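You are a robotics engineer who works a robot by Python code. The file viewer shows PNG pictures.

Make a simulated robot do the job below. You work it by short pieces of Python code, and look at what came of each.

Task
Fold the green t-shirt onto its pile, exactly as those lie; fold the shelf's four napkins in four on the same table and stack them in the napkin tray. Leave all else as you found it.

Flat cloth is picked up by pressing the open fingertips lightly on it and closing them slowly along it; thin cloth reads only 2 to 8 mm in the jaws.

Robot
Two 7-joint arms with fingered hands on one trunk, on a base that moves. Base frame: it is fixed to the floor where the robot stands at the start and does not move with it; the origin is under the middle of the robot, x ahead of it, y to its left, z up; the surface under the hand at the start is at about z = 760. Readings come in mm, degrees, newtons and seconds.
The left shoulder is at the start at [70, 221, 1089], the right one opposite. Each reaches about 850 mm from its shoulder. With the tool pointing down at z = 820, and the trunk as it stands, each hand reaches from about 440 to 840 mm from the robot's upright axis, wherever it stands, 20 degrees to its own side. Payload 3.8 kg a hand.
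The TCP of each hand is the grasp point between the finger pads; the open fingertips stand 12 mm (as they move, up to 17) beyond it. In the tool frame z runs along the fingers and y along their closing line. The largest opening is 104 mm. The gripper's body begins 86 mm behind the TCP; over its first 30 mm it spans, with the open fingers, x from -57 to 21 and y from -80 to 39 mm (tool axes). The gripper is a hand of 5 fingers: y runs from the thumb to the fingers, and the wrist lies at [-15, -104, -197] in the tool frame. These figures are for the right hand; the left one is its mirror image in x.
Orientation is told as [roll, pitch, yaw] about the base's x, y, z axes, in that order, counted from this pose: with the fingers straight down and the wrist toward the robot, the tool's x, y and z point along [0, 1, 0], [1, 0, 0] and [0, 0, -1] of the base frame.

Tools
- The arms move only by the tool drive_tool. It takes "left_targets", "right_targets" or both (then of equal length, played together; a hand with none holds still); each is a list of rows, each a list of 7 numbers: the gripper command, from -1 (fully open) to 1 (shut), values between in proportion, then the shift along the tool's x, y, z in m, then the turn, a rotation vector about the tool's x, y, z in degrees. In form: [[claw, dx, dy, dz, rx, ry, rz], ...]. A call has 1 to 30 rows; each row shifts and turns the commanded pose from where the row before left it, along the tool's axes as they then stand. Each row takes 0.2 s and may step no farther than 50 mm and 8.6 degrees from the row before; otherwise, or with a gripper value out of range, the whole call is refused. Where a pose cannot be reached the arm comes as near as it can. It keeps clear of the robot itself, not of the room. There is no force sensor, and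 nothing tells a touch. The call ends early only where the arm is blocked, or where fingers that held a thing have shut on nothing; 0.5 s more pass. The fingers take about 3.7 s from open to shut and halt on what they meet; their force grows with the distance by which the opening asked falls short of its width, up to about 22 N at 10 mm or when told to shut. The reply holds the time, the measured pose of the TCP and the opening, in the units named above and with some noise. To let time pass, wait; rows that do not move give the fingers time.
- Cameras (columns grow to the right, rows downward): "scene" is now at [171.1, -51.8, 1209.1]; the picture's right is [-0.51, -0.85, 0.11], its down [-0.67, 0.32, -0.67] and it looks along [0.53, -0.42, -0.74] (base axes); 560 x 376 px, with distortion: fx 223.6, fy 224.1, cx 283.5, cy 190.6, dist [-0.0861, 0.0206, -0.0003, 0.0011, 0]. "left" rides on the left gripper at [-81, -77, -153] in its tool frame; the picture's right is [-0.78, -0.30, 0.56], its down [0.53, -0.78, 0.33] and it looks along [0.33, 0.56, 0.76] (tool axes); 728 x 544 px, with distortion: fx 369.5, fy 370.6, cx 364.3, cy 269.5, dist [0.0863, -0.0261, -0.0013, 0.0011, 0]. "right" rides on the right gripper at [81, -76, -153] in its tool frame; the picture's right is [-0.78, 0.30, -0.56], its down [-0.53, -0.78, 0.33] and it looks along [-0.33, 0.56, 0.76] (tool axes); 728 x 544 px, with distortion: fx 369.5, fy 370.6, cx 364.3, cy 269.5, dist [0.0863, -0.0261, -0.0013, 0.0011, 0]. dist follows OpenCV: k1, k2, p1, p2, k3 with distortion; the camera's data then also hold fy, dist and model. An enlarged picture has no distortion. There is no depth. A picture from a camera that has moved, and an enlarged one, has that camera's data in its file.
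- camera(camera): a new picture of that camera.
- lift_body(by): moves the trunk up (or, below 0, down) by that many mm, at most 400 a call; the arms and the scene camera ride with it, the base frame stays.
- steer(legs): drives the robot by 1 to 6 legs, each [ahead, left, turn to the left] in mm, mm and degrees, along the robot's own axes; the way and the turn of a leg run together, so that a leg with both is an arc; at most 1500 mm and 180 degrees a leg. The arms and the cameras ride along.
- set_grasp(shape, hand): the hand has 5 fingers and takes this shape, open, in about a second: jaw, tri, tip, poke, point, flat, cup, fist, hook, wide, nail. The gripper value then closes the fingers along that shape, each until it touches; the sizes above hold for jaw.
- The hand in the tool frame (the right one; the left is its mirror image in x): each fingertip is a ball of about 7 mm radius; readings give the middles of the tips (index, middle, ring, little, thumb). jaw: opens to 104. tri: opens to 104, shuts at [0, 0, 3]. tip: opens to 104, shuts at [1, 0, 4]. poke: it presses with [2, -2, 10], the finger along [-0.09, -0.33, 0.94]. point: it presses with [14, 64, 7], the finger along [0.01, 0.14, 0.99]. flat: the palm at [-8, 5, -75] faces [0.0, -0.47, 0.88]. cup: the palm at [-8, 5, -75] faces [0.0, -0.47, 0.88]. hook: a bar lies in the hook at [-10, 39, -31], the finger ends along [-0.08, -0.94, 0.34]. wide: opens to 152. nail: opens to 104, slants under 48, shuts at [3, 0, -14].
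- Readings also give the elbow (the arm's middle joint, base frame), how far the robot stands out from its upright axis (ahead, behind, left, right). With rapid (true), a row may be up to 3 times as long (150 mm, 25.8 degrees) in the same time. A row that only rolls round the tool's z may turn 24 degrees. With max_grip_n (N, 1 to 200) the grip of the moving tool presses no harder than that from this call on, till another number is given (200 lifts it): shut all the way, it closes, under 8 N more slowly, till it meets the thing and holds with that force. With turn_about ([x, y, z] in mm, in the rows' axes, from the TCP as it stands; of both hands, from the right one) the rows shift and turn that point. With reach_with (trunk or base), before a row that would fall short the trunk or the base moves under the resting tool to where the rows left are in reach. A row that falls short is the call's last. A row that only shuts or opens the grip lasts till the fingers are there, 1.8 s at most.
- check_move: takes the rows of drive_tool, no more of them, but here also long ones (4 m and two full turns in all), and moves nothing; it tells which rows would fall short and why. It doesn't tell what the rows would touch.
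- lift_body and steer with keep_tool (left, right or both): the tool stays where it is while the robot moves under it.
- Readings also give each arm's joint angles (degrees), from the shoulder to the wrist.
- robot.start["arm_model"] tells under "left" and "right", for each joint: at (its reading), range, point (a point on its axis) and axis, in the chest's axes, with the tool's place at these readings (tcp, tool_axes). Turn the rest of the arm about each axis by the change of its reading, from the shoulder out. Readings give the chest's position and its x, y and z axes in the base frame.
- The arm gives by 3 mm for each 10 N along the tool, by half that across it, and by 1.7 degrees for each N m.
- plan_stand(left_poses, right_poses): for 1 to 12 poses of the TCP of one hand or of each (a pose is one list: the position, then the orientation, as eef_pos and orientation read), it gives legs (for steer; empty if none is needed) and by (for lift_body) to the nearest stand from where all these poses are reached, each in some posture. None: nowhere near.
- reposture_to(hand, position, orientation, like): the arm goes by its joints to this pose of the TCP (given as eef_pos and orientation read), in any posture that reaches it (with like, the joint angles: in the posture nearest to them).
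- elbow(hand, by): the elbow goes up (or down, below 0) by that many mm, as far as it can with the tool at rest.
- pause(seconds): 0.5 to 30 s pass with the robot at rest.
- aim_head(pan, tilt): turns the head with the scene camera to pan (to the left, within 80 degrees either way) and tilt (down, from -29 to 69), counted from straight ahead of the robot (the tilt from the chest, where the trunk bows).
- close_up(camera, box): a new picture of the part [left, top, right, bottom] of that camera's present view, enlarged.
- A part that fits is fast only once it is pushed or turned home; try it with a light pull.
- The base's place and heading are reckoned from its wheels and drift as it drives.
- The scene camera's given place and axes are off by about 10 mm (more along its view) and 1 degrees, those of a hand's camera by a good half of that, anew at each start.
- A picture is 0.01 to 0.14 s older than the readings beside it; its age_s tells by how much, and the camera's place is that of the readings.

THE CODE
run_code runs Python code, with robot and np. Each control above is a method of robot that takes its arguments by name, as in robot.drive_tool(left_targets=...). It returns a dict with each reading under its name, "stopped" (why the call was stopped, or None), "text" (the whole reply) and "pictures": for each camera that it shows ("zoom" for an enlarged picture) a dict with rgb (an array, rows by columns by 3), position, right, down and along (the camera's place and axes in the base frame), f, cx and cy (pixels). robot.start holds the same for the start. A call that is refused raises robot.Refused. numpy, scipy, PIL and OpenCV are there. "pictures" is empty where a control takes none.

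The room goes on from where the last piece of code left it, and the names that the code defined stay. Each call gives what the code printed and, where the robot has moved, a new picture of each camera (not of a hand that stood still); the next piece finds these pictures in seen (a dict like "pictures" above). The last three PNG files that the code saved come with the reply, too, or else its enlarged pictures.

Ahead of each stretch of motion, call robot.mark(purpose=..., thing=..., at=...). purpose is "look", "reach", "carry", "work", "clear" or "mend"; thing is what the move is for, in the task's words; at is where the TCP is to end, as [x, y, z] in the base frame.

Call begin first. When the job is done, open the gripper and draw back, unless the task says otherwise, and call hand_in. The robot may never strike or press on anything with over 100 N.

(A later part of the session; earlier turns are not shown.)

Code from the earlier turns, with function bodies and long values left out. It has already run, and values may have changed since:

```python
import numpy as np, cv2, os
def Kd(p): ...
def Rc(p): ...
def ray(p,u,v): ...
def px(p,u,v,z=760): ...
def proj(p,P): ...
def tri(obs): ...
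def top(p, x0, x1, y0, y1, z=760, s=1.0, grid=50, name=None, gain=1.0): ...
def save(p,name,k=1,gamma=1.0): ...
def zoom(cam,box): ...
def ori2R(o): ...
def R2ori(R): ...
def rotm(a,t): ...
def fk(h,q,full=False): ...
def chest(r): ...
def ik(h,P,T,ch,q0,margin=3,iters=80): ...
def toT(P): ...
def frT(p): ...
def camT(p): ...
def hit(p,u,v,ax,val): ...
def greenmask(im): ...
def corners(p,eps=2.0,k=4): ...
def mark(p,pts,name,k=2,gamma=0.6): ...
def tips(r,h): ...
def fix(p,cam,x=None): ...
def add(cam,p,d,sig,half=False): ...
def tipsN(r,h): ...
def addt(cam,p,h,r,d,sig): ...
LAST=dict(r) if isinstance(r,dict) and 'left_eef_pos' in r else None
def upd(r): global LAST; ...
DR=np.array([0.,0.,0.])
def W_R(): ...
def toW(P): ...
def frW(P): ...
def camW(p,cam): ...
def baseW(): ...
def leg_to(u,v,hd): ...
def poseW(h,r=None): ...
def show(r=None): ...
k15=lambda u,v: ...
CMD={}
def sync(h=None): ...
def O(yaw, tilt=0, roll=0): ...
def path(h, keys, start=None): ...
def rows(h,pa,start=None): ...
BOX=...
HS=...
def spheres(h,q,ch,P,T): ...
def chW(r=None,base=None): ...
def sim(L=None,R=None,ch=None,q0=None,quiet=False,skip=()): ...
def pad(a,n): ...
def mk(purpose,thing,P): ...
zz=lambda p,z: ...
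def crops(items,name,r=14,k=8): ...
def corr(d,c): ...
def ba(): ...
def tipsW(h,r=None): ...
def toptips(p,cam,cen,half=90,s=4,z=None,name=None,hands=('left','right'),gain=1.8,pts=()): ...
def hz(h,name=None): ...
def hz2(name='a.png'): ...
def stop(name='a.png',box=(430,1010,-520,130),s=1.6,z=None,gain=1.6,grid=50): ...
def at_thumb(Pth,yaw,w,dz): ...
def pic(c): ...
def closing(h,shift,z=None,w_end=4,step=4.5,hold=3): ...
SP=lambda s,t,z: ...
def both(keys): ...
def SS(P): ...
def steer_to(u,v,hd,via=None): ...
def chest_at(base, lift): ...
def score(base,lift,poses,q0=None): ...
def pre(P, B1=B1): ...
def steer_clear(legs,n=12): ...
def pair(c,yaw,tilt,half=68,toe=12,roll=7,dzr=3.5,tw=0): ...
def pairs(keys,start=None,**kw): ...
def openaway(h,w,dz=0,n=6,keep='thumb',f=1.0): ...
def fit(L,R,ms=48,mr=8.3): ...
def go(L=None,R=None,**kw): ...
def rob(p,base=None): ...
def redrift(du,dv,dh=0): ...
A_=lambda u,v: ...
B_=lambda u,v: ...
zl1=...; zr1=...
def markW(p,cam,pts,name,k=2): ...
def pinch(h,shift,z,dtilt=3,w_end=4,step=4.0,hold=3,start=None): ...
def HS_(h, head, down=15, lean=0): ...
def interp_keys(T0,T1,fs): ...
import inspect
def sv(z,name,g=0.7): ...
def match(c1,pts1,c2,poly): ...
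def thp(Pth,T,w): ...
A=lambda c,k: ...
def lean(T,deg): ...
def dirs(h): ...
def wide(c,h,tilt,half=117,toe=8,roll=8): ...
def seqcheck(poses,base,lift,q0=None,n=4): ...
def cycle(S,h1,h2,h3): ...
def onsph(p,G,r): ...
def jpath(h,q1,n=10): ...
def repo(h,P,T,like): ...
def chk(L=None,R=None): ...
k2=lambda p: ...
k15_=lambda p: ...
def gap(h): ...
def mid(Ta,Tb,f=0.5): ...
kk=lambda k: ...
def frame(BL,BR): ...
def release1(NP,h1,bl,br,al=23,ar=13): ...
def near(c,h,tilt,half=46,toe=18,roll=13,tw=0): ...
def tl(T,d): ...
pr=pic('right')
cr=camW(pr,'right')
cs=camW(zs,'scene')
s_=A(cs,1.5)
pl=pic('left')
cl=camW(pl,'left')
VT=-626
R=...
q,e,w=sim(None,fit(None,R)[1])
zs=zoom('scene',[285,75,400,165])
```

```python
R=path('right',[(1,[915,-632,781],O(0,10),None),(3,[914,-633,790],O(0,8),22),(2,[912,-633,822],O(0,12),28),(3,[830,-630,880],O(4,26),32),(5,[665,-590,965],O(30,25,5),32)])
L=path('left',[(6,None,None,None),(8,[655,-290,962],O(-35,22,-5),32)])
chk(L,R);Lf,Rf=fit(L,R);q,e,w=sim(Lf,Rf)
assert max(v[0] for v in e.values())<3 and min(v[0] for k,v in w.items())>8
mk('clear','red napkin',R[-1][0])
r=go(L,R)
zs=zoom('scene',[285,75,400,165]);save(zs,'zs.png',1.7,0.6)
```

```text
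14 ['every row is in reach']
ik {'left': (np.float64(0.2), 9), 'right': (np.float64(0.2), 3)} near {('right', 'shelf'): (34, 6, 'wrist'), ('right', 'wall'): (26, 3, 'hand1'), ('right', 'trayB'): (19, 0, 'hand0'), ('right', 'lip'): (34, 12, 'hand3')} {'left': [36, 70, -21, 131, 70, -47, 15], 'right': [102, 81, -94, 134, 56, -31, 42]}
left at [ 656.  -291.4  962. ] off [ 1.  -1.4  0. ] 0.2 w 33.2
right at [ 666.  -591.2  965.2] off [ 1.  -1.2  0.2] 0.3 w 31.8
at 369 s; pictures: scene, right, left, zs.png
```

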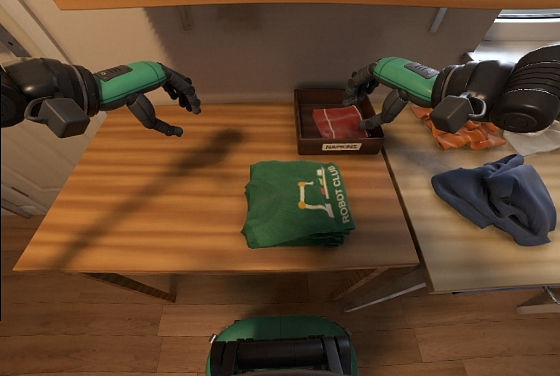

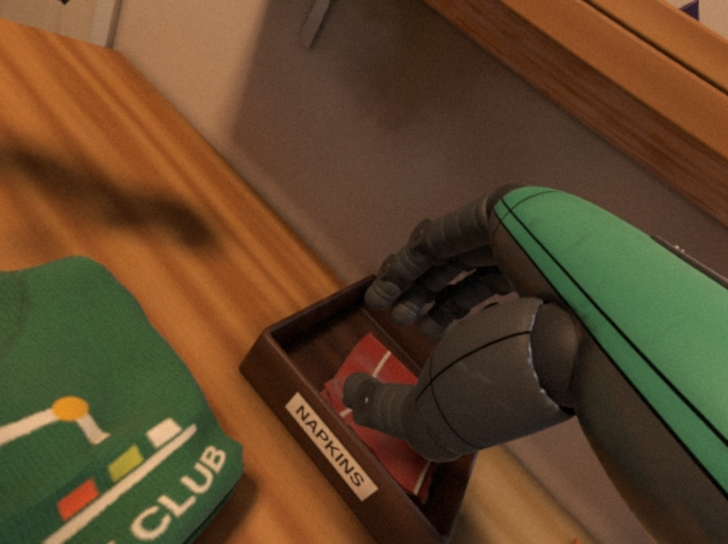

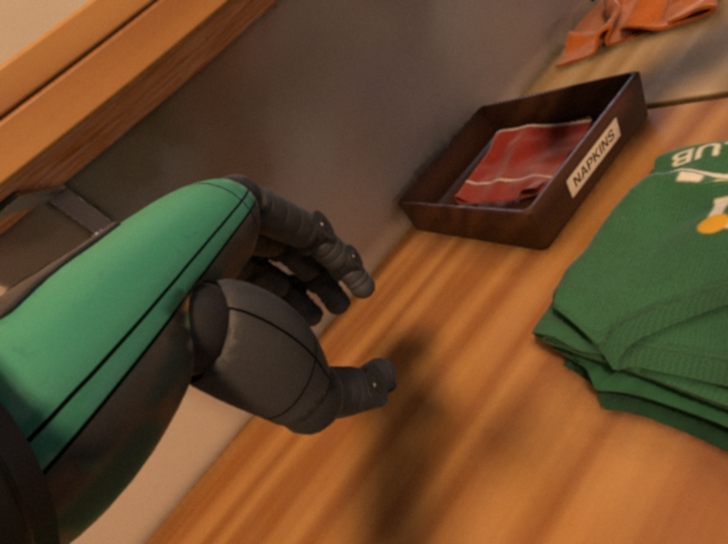

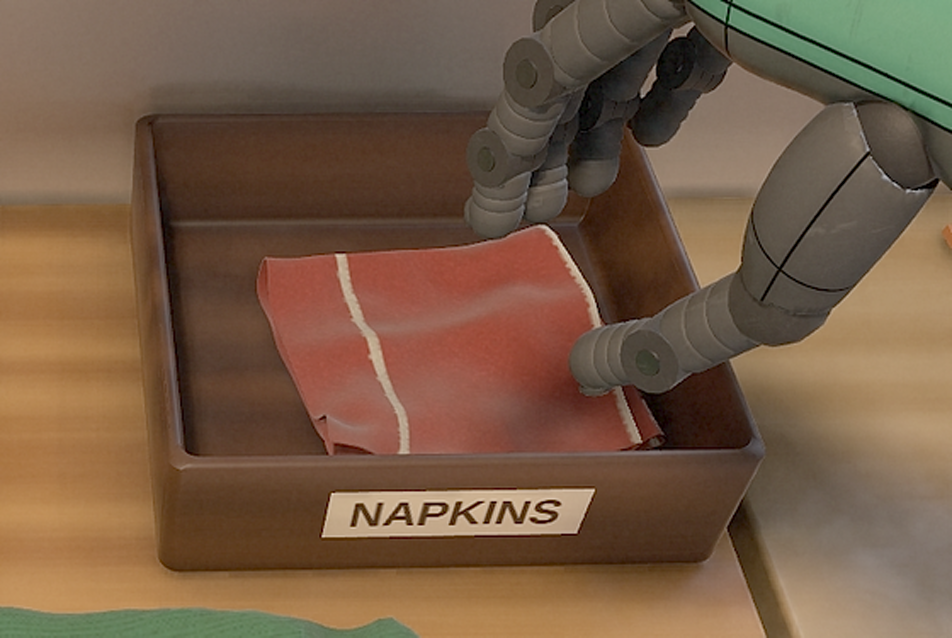

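```python
def baseW():
    x,y,h=LAST['robot x, y, heading'];hd=h+17.6+DR[2];c=toW(LAST['chest position']);p=toW([x,y,0])
    return np.array([p[0],p[1],hd])
mk('reach','beige napkin',[666,-591,1185])
r=upd(robot.lift_body(by=220));show();sync()
zs=zoom('scene',[190,60,400,170]);save(zs,'zs.png',2,0.8)
zt=zoom('scene',[280,140,380,220]);save(zt,'zt.png',1.6,0.6)
```

```text
left [ 656.2 -291.9 1180.7] [ -4.9 -21.7 -35.2] w 33.2 q [34, 58, -28, 120, 69, -52, 8]
right [ 666.2 -591.1 1183.2] [  5.3 -25.1  30.1] w 31.8 q [56, 71, -57, 122, 61, -36, 28]
base [ 1.697e+02 -4.495e+02  3.000e-01] chest [ 139. -445. 1340.] pitch 0.4 travel [-410.0, 47.0] t 371.9
at 372 s; pictures: scene, right, left, zs.png, zt.png
```

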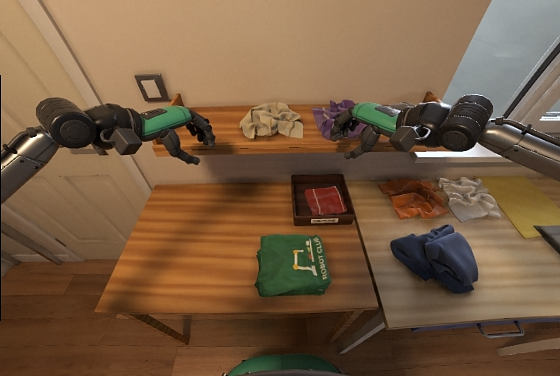

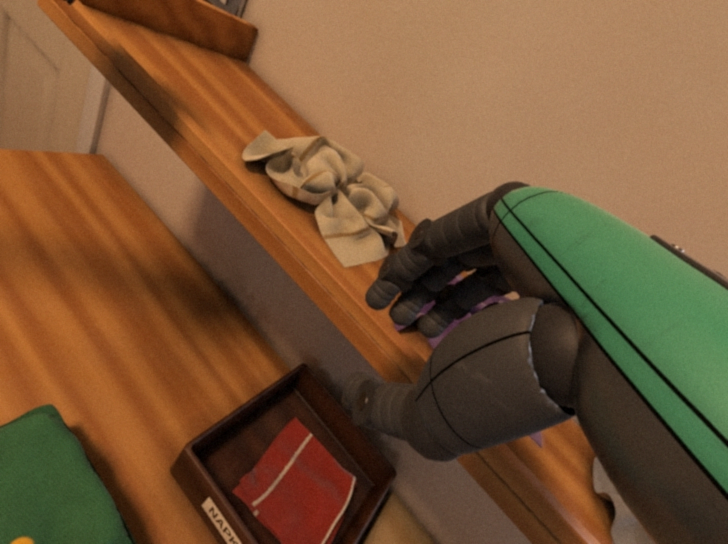

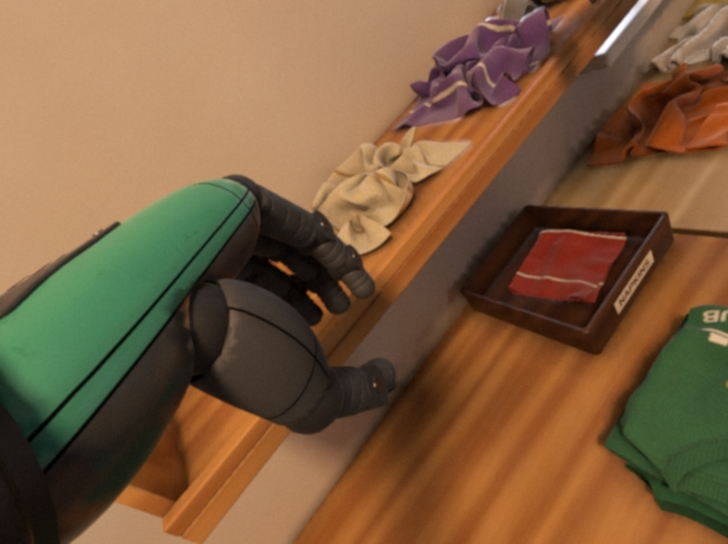

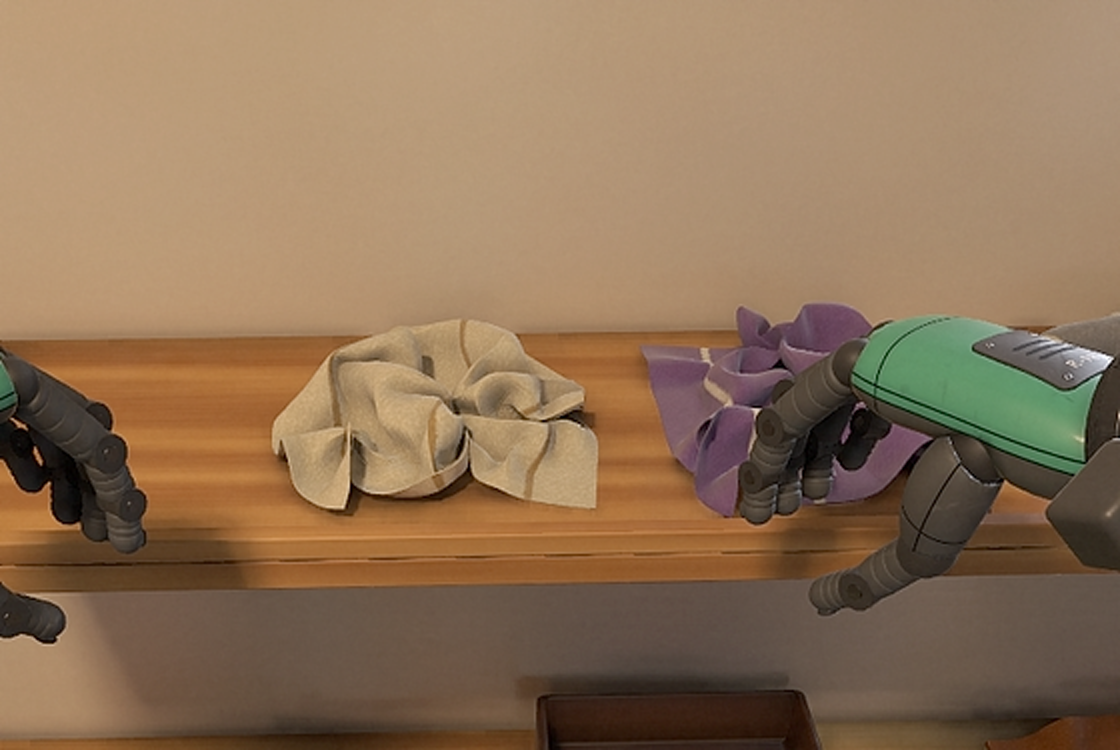

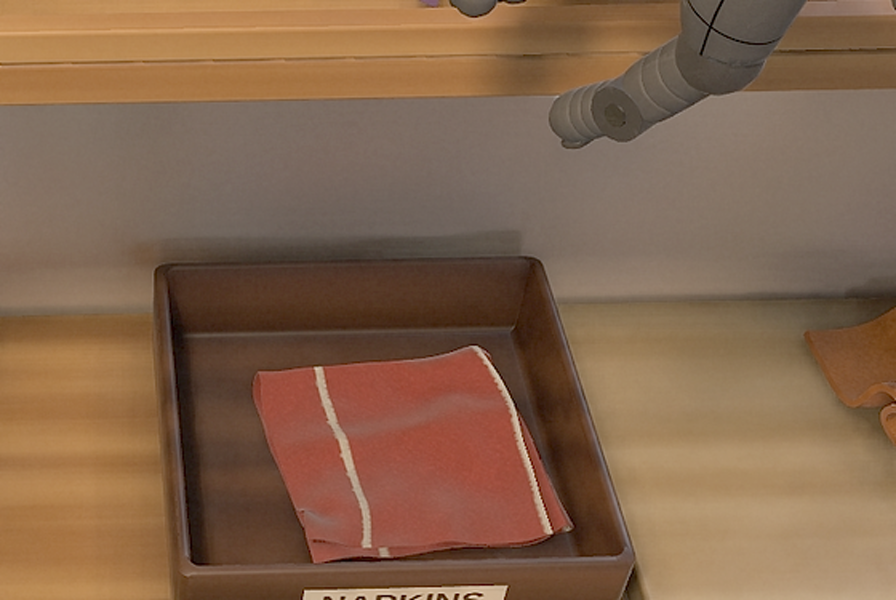

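```python
import inspect
p=pic('scene');save(p,'a.png',2,0.8)
zb=zoom('scene',[190,50,400,190]);sv(zb,'b.png');cb=camW(zb,'scene')
print(cb['position'],cb['along'])
zc=zoom('scene',[330,50,540,190]);sv(zc,'c.png');cc=camW(zc,'scene')
```

```text
b.png (375, 560, 3)
[ 270.34718253 -448.10823588 1464.19043009] [ 0.68511964 -0.02912717 -0.72784798]
c.png (375, 560, 3)
at 372 s; pictures: a.png, b.png, c.png
```

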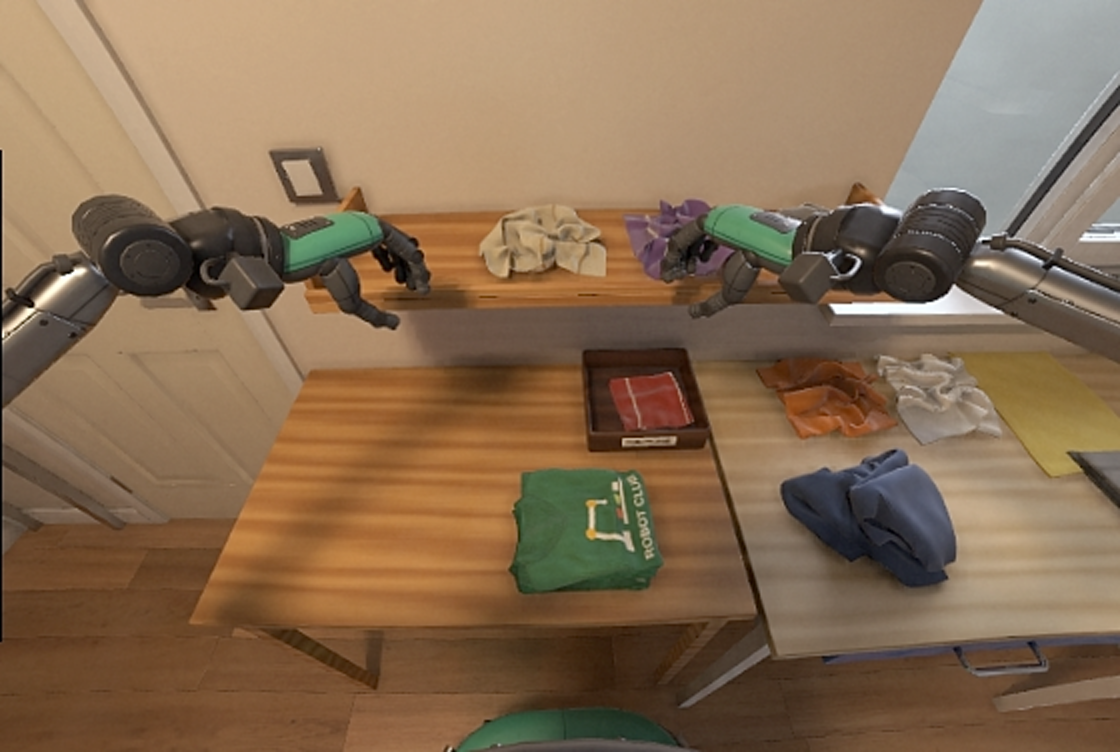

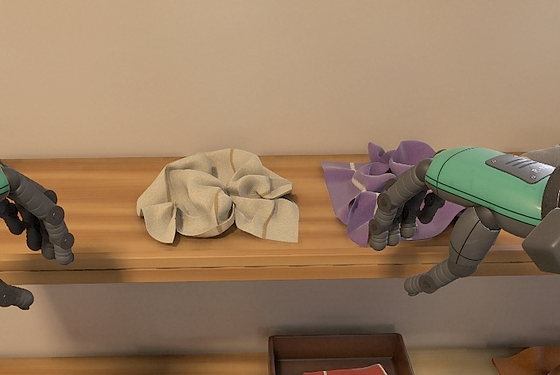

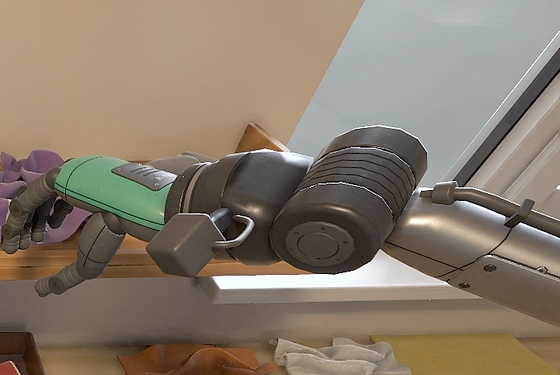

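```python
zb=zoom('scene',[232,92,312,146]);save(zb,'a.png',2,0.9);cb=camW(zb,'scene')
pl=pic('left');pr=pic('right');cl=camW(pl,'left');cr=camW(pr,'right')
for c,nm,h in ((cl,'b.png','left'),(cr,'c.png','right')):
    uv=proj(c,[[u,v,z] for u in (770,960) for v in (-340,-530) for z in (1120,1160)])
    b=[max(0,uv[:,0].min()),max(0,uv[:,1].min()),min(728,uv[:,0].max()),min(544,uv[:,1].max())]
    print(h,np.round(b))
    z=zoom(h,b);save(z,nm,1.5,0.8);globals()['z'+h[0]+'1']=camW(z,h)
```

```text
left [261.  97. 488. 281.]
right [199.  96. 441. 284.]
at 372 s; pictures: a.png, b.png, c.png
```

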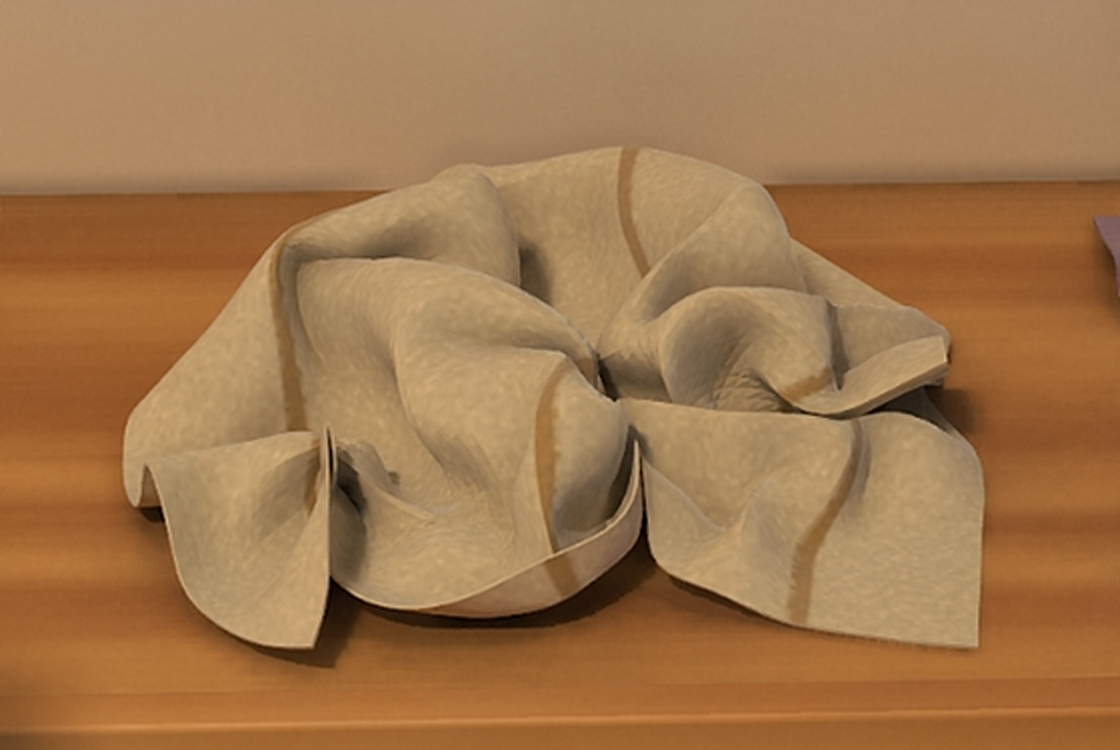

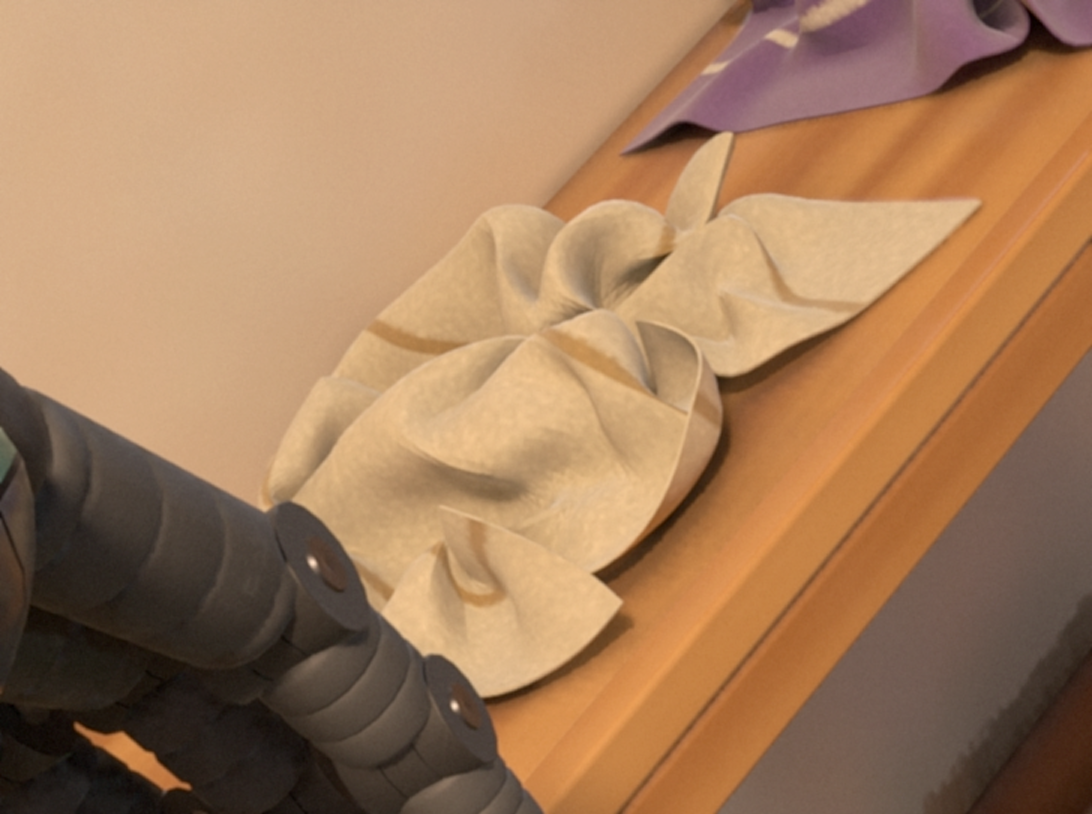

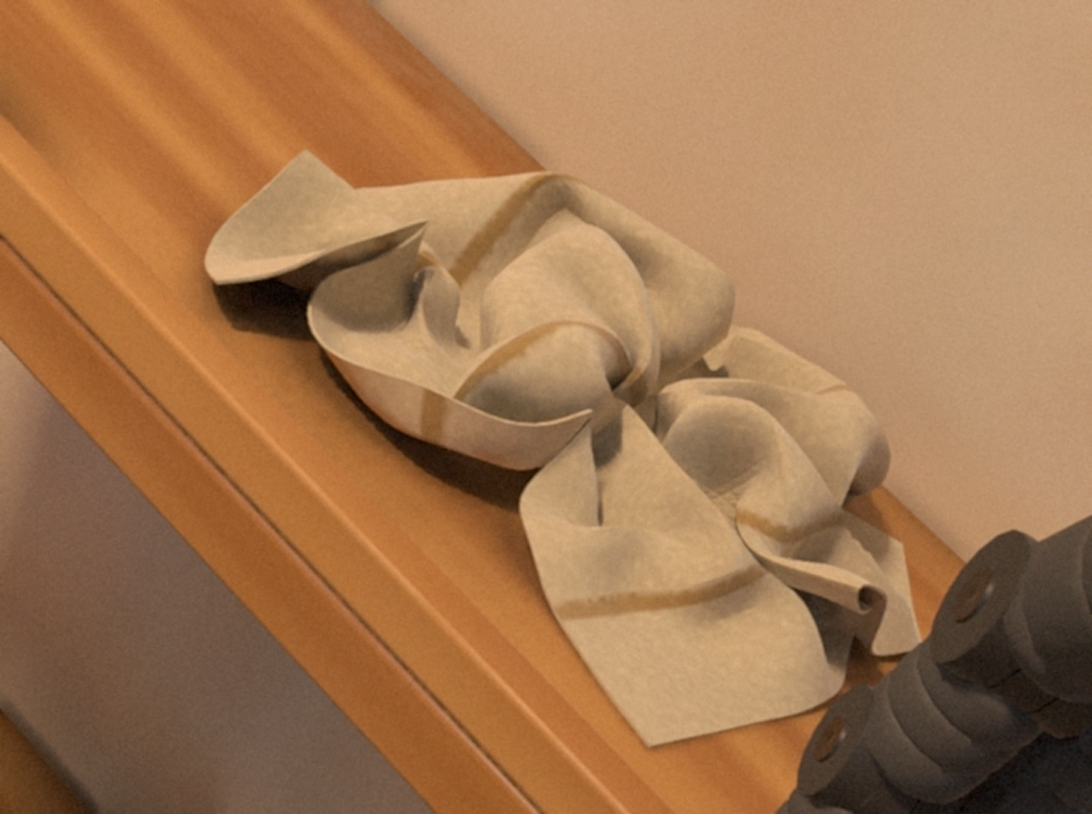

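```python
S=A(cb,2);Lc=A(zl1,1.5);Rr=A(zr1,1.5)
F={'FR':(S(977,648),Lc(980,200),Rr(649,746)),'FL':(S(311,648),Lc(622,602),Rr(214,282)),'peakL':(S(328,425),Lc(441,507),Rr(426,222)),'edgepeak':(S(147,465),Rr(305,150)),'midpeak':(S(637,440),Lc(637,320),Rr(590,411)),'stripeR':(S(797,624),Lc(860,310),Rr(562,612))}
for k,o in F.items():
    print(k,tri(o),'hands',tri(o[1:]) if len(o)>2 else '',[px(*x,z=1122).round(0)[:2].tolist() for x in o])
match(zr1,[kk(1.5)(p) for p in [(207,258),(225,222),(265,188)]],cb,[kk(2)(p) for p in [(311,648),(270,646),(225,630),(190,600),(170,555),(160,500),(147,465)]])
match(zr1,[kk(1.5)(p) for p in [(260,278),(310,262),(370,240)]],cb,[kk(2)(p) for p in [(311,648),(322,610),(330,560),(331,480),(328,425)]])
print('lip',[hit(*S(x,y),2,1136) for x,y in ((100,688),(560,684),(1100,678))],[hit(*Lc(x,y),2,1136) for x,y in ((524,780),(1000,222))])
```

```text
FR (array([ 784. , -520.6, 1122.8]), [0.5, 2.1, 2.4]) hands (array([ 784. , -520.3, 1122.9]), [2.2, 2.2]) [[785.0, -521.0], [781.0, -519.0], [790.0, -519.0]]
FL (array([ 776.4, -388.7, 1130.3]), [0.6, 2.0, 1.7]) hands (array([ 776.3, -388.3, 1130.2]), [1.8, 1.8]) [[790.0, -388.0], [786.0, -393.0], [793.0, -375.0]]
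peakL (array([ 827.5, -391.1, 1149.6]), [0.7, 2.3, 2.3]) hands (array([ 827.5, -390.7, 1149.6]), [2.3, 2.3]) [[876.0, -387.0], [881.0, -412.0], [895.0, -346.0]]
edgepeak (array([ 825.7, -354.7, 1143.5]), [1.0, 1.0]) hands  [[861.0, -349.0], [873.0, -317.0]]
midpeak (array([ 821.5, -453.4, 1147.8]), [0.8, 2.4, 2.1]) hands (array([ 821.4, -453. , 1147.7]), [2.2, 2.2]) [[867.0, -455.0], [869.0, -482.0], [882.0, -424.0]]
stripeR (array([ 793.9, -485.2, 1122.8]), [0.4, 2.9, 3.3]) hands (array([ 794. , -485.1, 1122.9]), [3.1, 3.1]) [[794.0, -486.0], [790.0, -483.0], [802.0, -483.0]]
(137.83333333333334, 171.83333333333334) -> [110. 313.] (array([ 794.5, -369.7, 1124.1]), [0.0, 0.0])
(149.83333333333334, 147.83333333333334) -> [ 91. 291.] (array([ 804.4, -361.6, 1128.1]), [0.0, 0.0])
(176.5, 125.16666666666667) -> [ 82. 260.] (array([ 816. , -357.8, 1135.3]), [0.0, 0.0])
(173.16666666666666, 185.16666666666666) -> [161. 300.] (array([ 785.2, -391.6, 1135.5]), [0.1, 0.1])
(206.5, 174.5) -> [165. 273.] (array([ 795.6, -393. , 1141.2]), [0.1, 0.1])
(246.5, 159.83333333333334) -> [165. 240.] (array([ 810.1, -393. , 1147.4]), [0.1, 0.1])
lip [array([ 756., -351., 1136.]), array([ 754., -438., 1136.]), array([ 753., -541., 1136.])] [array([ 750., -341., 1136.]), array([ 749., -490., 1136.])]
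at 372 s; pictures: none, as the robot has not moved
```

```python
print(HS)
# lip edges
match(cb,[kk(2)(p) for p in [(300,686),(700,682)]],zl1,[kk(1.5)(p) for p in [(524,780),(1092,120)]])
match(cb,[kk(2)(p) for p in [(300,686),(700,682)]],zr1,[kk(1.5)(p) for p in [(0,116),(680,812)]])
print(LAST['left_joint angles'],LAST['right_joint angles'],LAST['left_elbow'] if 'left_elbow' in LAST else list(LAST))
for yaw in (25,35,45,55,65):
    q,e=ik('left',np.array([790,-386,1131.]),O(yaw,8),chW(),np.array(LAST['left_joint angles'],float),iters=200)
    print(yaw,q.round(),round(e,1))
```

```text
[([0, 45, -60], 22), ([-35, 45, -60], 22), ([0, 30, -100], 28), ([-35, 30, -100], 28), ([0, -45, -50], 16), ([0, -45, -85], 24), ([-15, -15, -115], 36), ([-15, -50, -135], 42), ([-15, -75, -160], 44), ([81, -76, -153], 14), ([86, -86, -166], 24), ([40, -80, -160], 14)]
(149.75, 342.75) -> [349. 520.] (array([ 862.3, -375.7, 1062.5]), [1.1, 1.1])
(349.75, 340.75) -> [388. 474.] (array([1058.7, -474.8,  929.5]), [0.1, 0.1])
(149.75, 342.75) -> [ 62. 141.] (array([ 738. , -390.9, 1147.9]), [0.0, 0.0])
(349.75, 340.75) -> [125. 205.] (array([ 685.7, -462.2, 1182.4]), [0.0, 0.0])
[33.6, 58.4, -27.5, 119.7, 68.7, -51.9, 8.0] [55.8, 70.8, -56.6, 122.3, 60.8, -36.2, 28.3] [275.0, -74.0, 1216.8]
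25 [ 61.   7. -51.  74.   7. -94.  64.] 0.0
35 [ 63.   3. -50.  68.   2. -99.  71.] 0.0
45 [  65.   -2.  -50.   60.   -1. -103.   77.] 0.0
55 [  68.   -8.  -48.   50.   -5. -105.   84.] 0.0
65 [  73.  -15.  -45.   34.   -7. -105.   91.] 0.1
at 372 s; pictures: none, as the robot has not moved
```

```python
match(cb,[kk(2)(p) for p in [(336,578),(365,598),(410,609),(480,592)]],zr1,[kk(1.5)(p) for p in [(320,280),(308,310),(315,340),(350,362),(400,382),(450,398),(520,422)]])
d45,_=dirs(47)
Th=O(47,5)
Ph=thp([775.5,-400.5,1128.5],Th,30);print(Ph)
L=path('left',[(6,[735,-345,1188],O(12,12,-2),31),(5,Ph+[0,0,30],Th,30)])
Lf,_=fit(L,None);sim(Lf,None);chk(L,None)
```

```text
(167.75, 288.75) -> [207. 203.] (array([ 802.4, -392.8, 1129.9]), [0.0, 0.0])
(182.25, 298.75) -> [209. 224.] (array([ 801. , -398.4, 1125.9]), [0.0, 0.0])
(204.75, 304.25) -> [210. 226.] (array([ 787.4, -408.4, 1132.7]), [0.7, 0.7])
(239.75, 295.75) -> [205. 206.] (array([ 760.7, -423.6, 1152.4]), [0.0, 0.0])
[ 790.60825066 -384.29838473 1133.44958831]
ik {'left': (np.float64(0.1), 10), 'right': (0, 0)} near {} {'left': [71, -2, -51, 57, 6, -105, 78], 'right': [56, 71, -57, 122, 61, -36, 28]}
11 ['every row is in reach']
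at 372 s; pictures: scene
```

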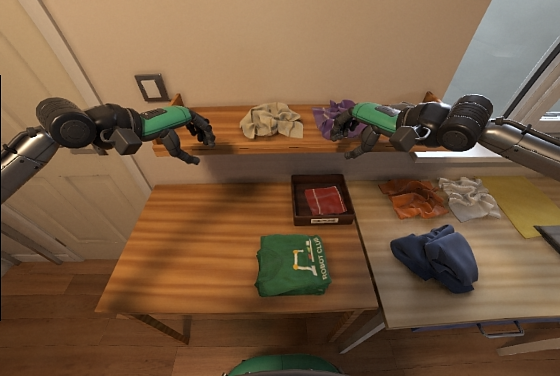

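```python
mk('reach','beige napkin',Ph)
go(L,None)
print(LAST['left_joint angles']);print(tipsW('left').round(1))
def hz(h,P,half=70,name='b.png',k=1.3,g=0.8,cam=None):
    cam=cam or h;p=pic(cam);c=camW(p,cam);uv=proj(c,[P])[0];W,H=(560,376) if cam=='scene' else (728,544)
    hh=half*H/W;x0=np.clip(uv[0]-half,0,W-2*half);y0=np.clip(uv[1]-hh,0,H-2*hh)
    z=zoom(cam,[x0,y0,x0+2*half,y0+2*hh]);cz=camW(z,cam)
    if name: save(z,name,k,g)
    return cz
zl2=hz('left',[785,-390,1135],110,'a.png');zr2=hz('right',[785,-390,1140],90,'b.png');zs2=hz('scene',[785,-390,1140],45,'c.png',k=1.6)
for c,k in ((zl2,1.3),(zr2,1.3),(zs2,1.6)):
    print((proj(c,[[776.4,-388.7,1130.3],[827.5,-391,1149.6],[784,-520.6,1122.8],*tipsW('left')[[0,1,4]]])*k).round().tolist())
```

```text
left at [ 790.4 -383.8 1166. ] off [-0.3  0.5  2.6] 0.3 w 31.2
[71.8, -1.4, -52.4, 57.7, 7.9, -105.6, 79.2]
[[ 809.9 -371.1 1164.1]
 [ 797.4 -360.1 1163.9]
 [ 785.3 -348.  1168.1]
 [ 774.8 -337.  1180.8]
 [ 774.3 -401.7 1161.4]]
[[462.0, 428.0], [565.0, 7.0], [1913.0, 1039.0], [322.0, 55.0], [220.0, 125.0], [397.0, 430.0]]
[[405.0, 393.0], [660.0, 321.0], [928.0, 958.0], [561.0, 177.0], [470.0, 131.0], [521.0, 286.0]]
[[456.0, 360.0], [468.0, 198.0], [937.0, 358.0], [385.0, 185.0], [340.0, 210.0], [495.0, 262.0]]
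at 375 s; pictures: scene, left, a.png, b.png, c.png
```

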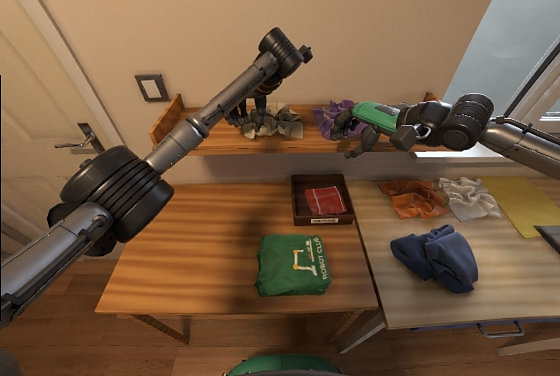

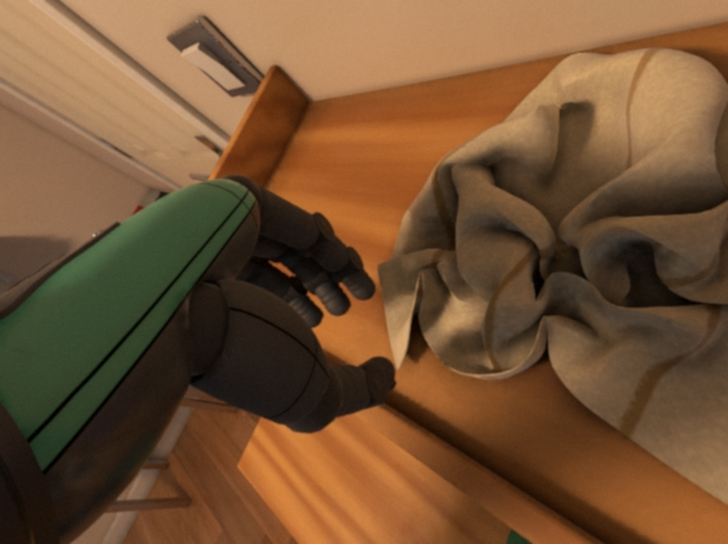

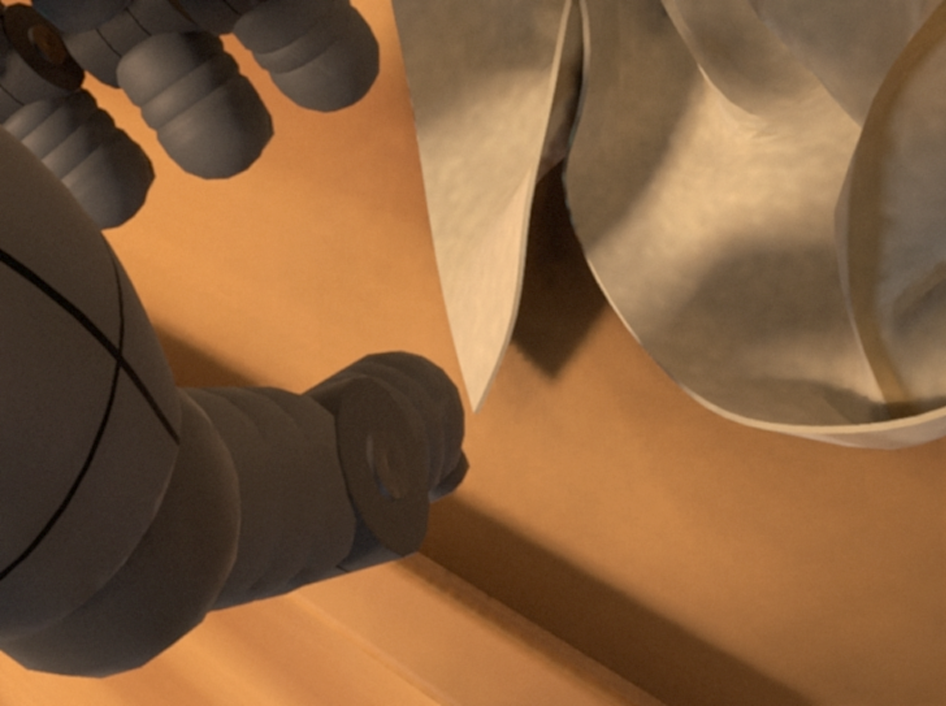

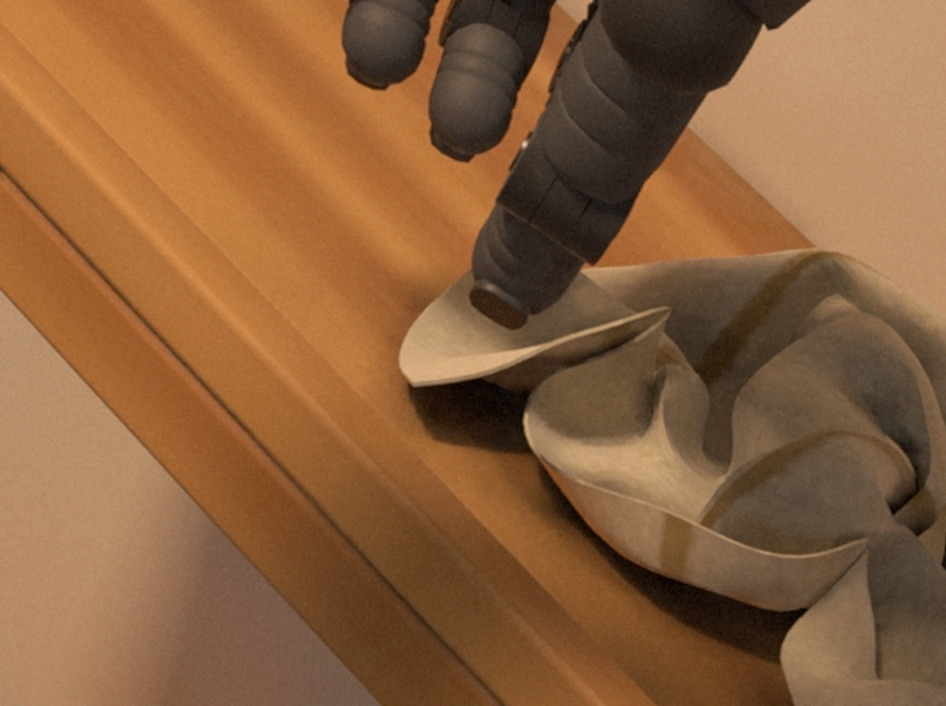

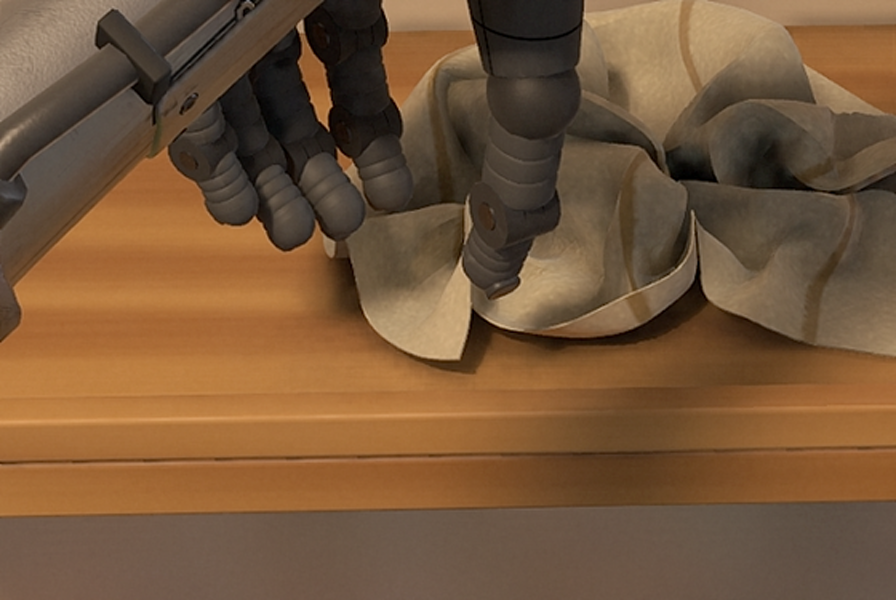

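```python
a=A(zl2,1.3);b=A(zr2,1.3);s=A(zs2,1.6)
print([hit(*a(x+o[0],y+o[1]),2,1136) for o in ((0,0),(-13,16)) for x,y in ((425,555),(660,703))])
print('thumb hinge',tri([b(515,165),s(486,215)]),'hinge mid',tri([a(400,465),b(555,205),s(515,212)]),'tip',tri([a(410,415),b(522,285),s(495,265)]))
print('corner',tri([a(475,411),b(413,386),s(461,360)]))
print('lobe',[hit(*a(x,y),2,1128) for x,y in ((570,220),(610,305),(680,385))])
```

```text
[array([ 761., -395., 1136.]), array([ 761., -428., 1136.]), array([ 759., -394., 1136.]), array([ 758., -427., 1136.])]
thumb hinge (array([ 761. , -401.8, 1182.2]), [0.4, 0.4]) hinge mid (array([ 770.8, -408.5, 1176.3]), [4.9, 4.5, 1.1]) tip (array([ 775.9, -401.2, 1160.2]), [0.5, 0.9, 0.7])
corner (array([ 778.3, -389.1, 1130.4]), [0.7, 1.4, 1.1])
lobe [array([ 806., -390., 1128.]), array([ 798., -400., 1128.]), array([ 792., -413., 1128.])]
at 375 s; pictures: none, as the robot has not moved
```

```python
Pg=Ph+[2.5,0,-1.5]
L=path('left',[(2,Pg+[0,0,9],None,None),(2,Pg,None,None)])
go(L,None)
print(tipsW('left').round(1))
zl2=hz('left',[785,-390,1135],110,'a.png');zr2=hz('right',[785,-390,1140],70,'b.png');zs2=hz('scene',[785,-390,1140],45,'c.png',k=1.6)
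```

```text
left at [ 793.5 -383.9 1133.8] off [0.3 0.4 1.9] 0.3 w 31.2
[[ 813.  -371.3 1131.9]
 [ 800.6 -360.3 1131.7]
 [ 788.5 -348.2 1135.9]
 [ 777.9 -337.1 1148.6]
 [ 777.4 -401.9 1129.2]]
at 376 s; pictures: scene, left, a.png, b.png, c.png
```

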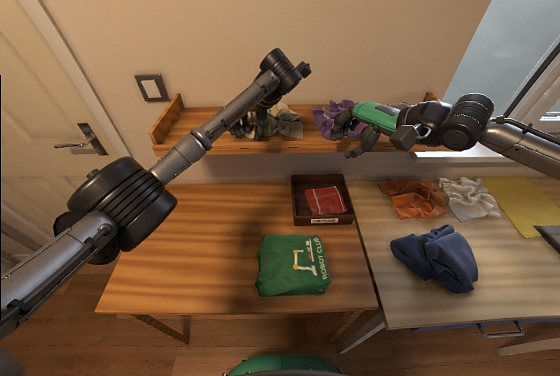

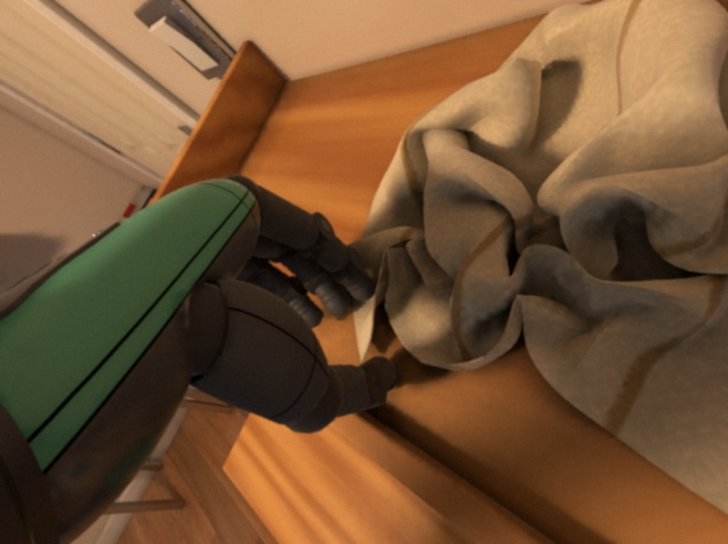

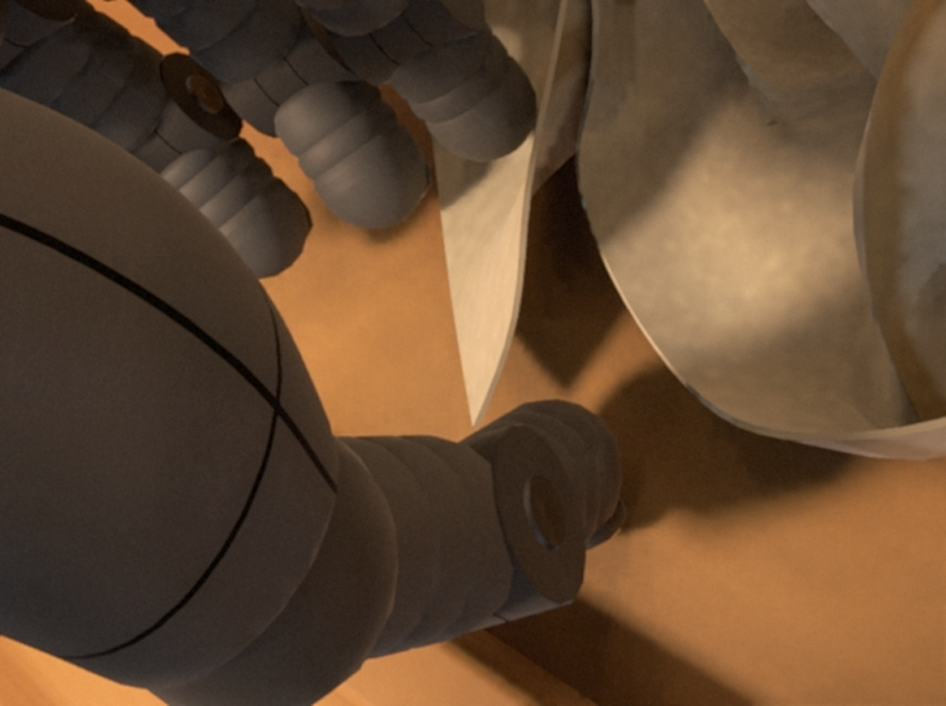

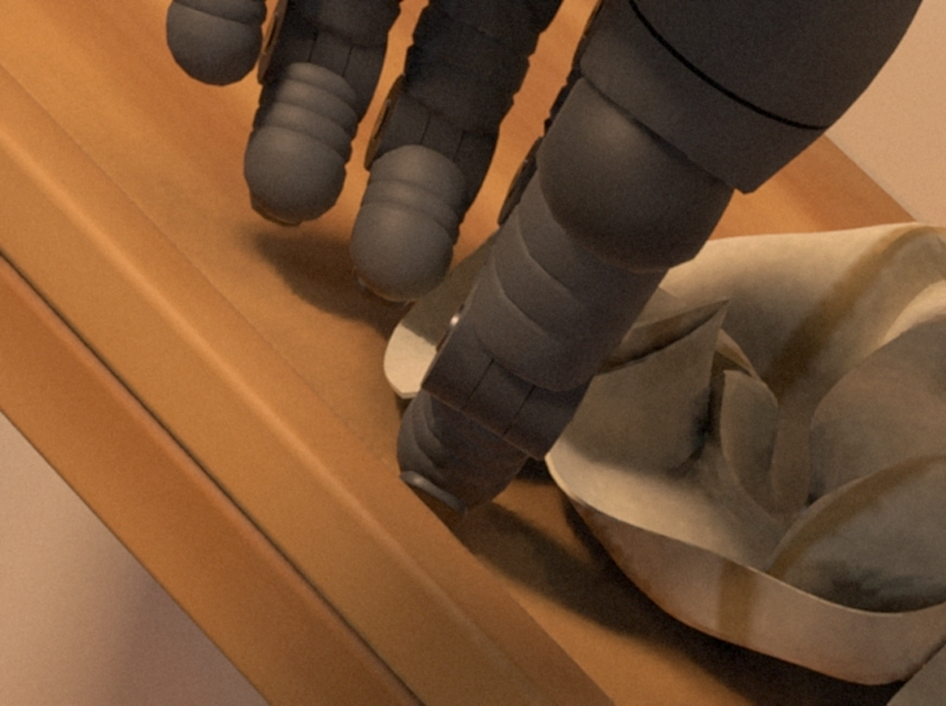

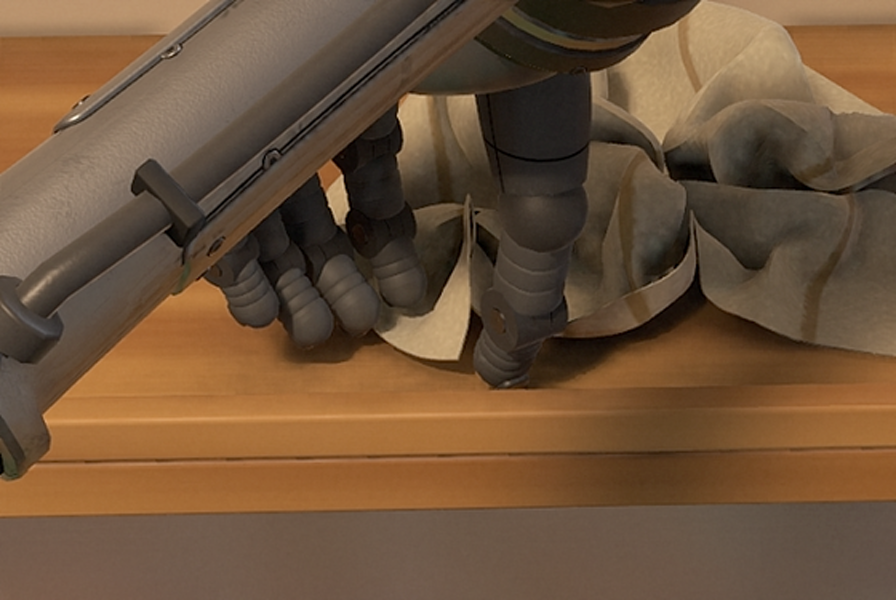

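```python
d47,n47=dirs(47)
L=closing('left',-2*d47+2.5*n47+[0,0,-0.5],step=4.5,hold=3)
P1=L[-1][0]
L+=path('left',[(3,P1+[0,0,26]+4*d47,None,0)],start=L[-1])
go(L,None,max_grip_n=15)
print(gap('left'))
zl2=hz('left',poseW('left')[0],110,'a.png');zr2=hz('right',poseW('left')[0],70,'b.png');zs2=hz('scene',poseW('left')[0],45,'c.png',k=1.6)
```

```text
left at [ 792.7 -380.4 1158.9] off [0.  0.7 1.5] 0.3 w 7.2
[12.8 13.5]
at 380 s; pictures: scene, left, a.png, b.png, c.png
```

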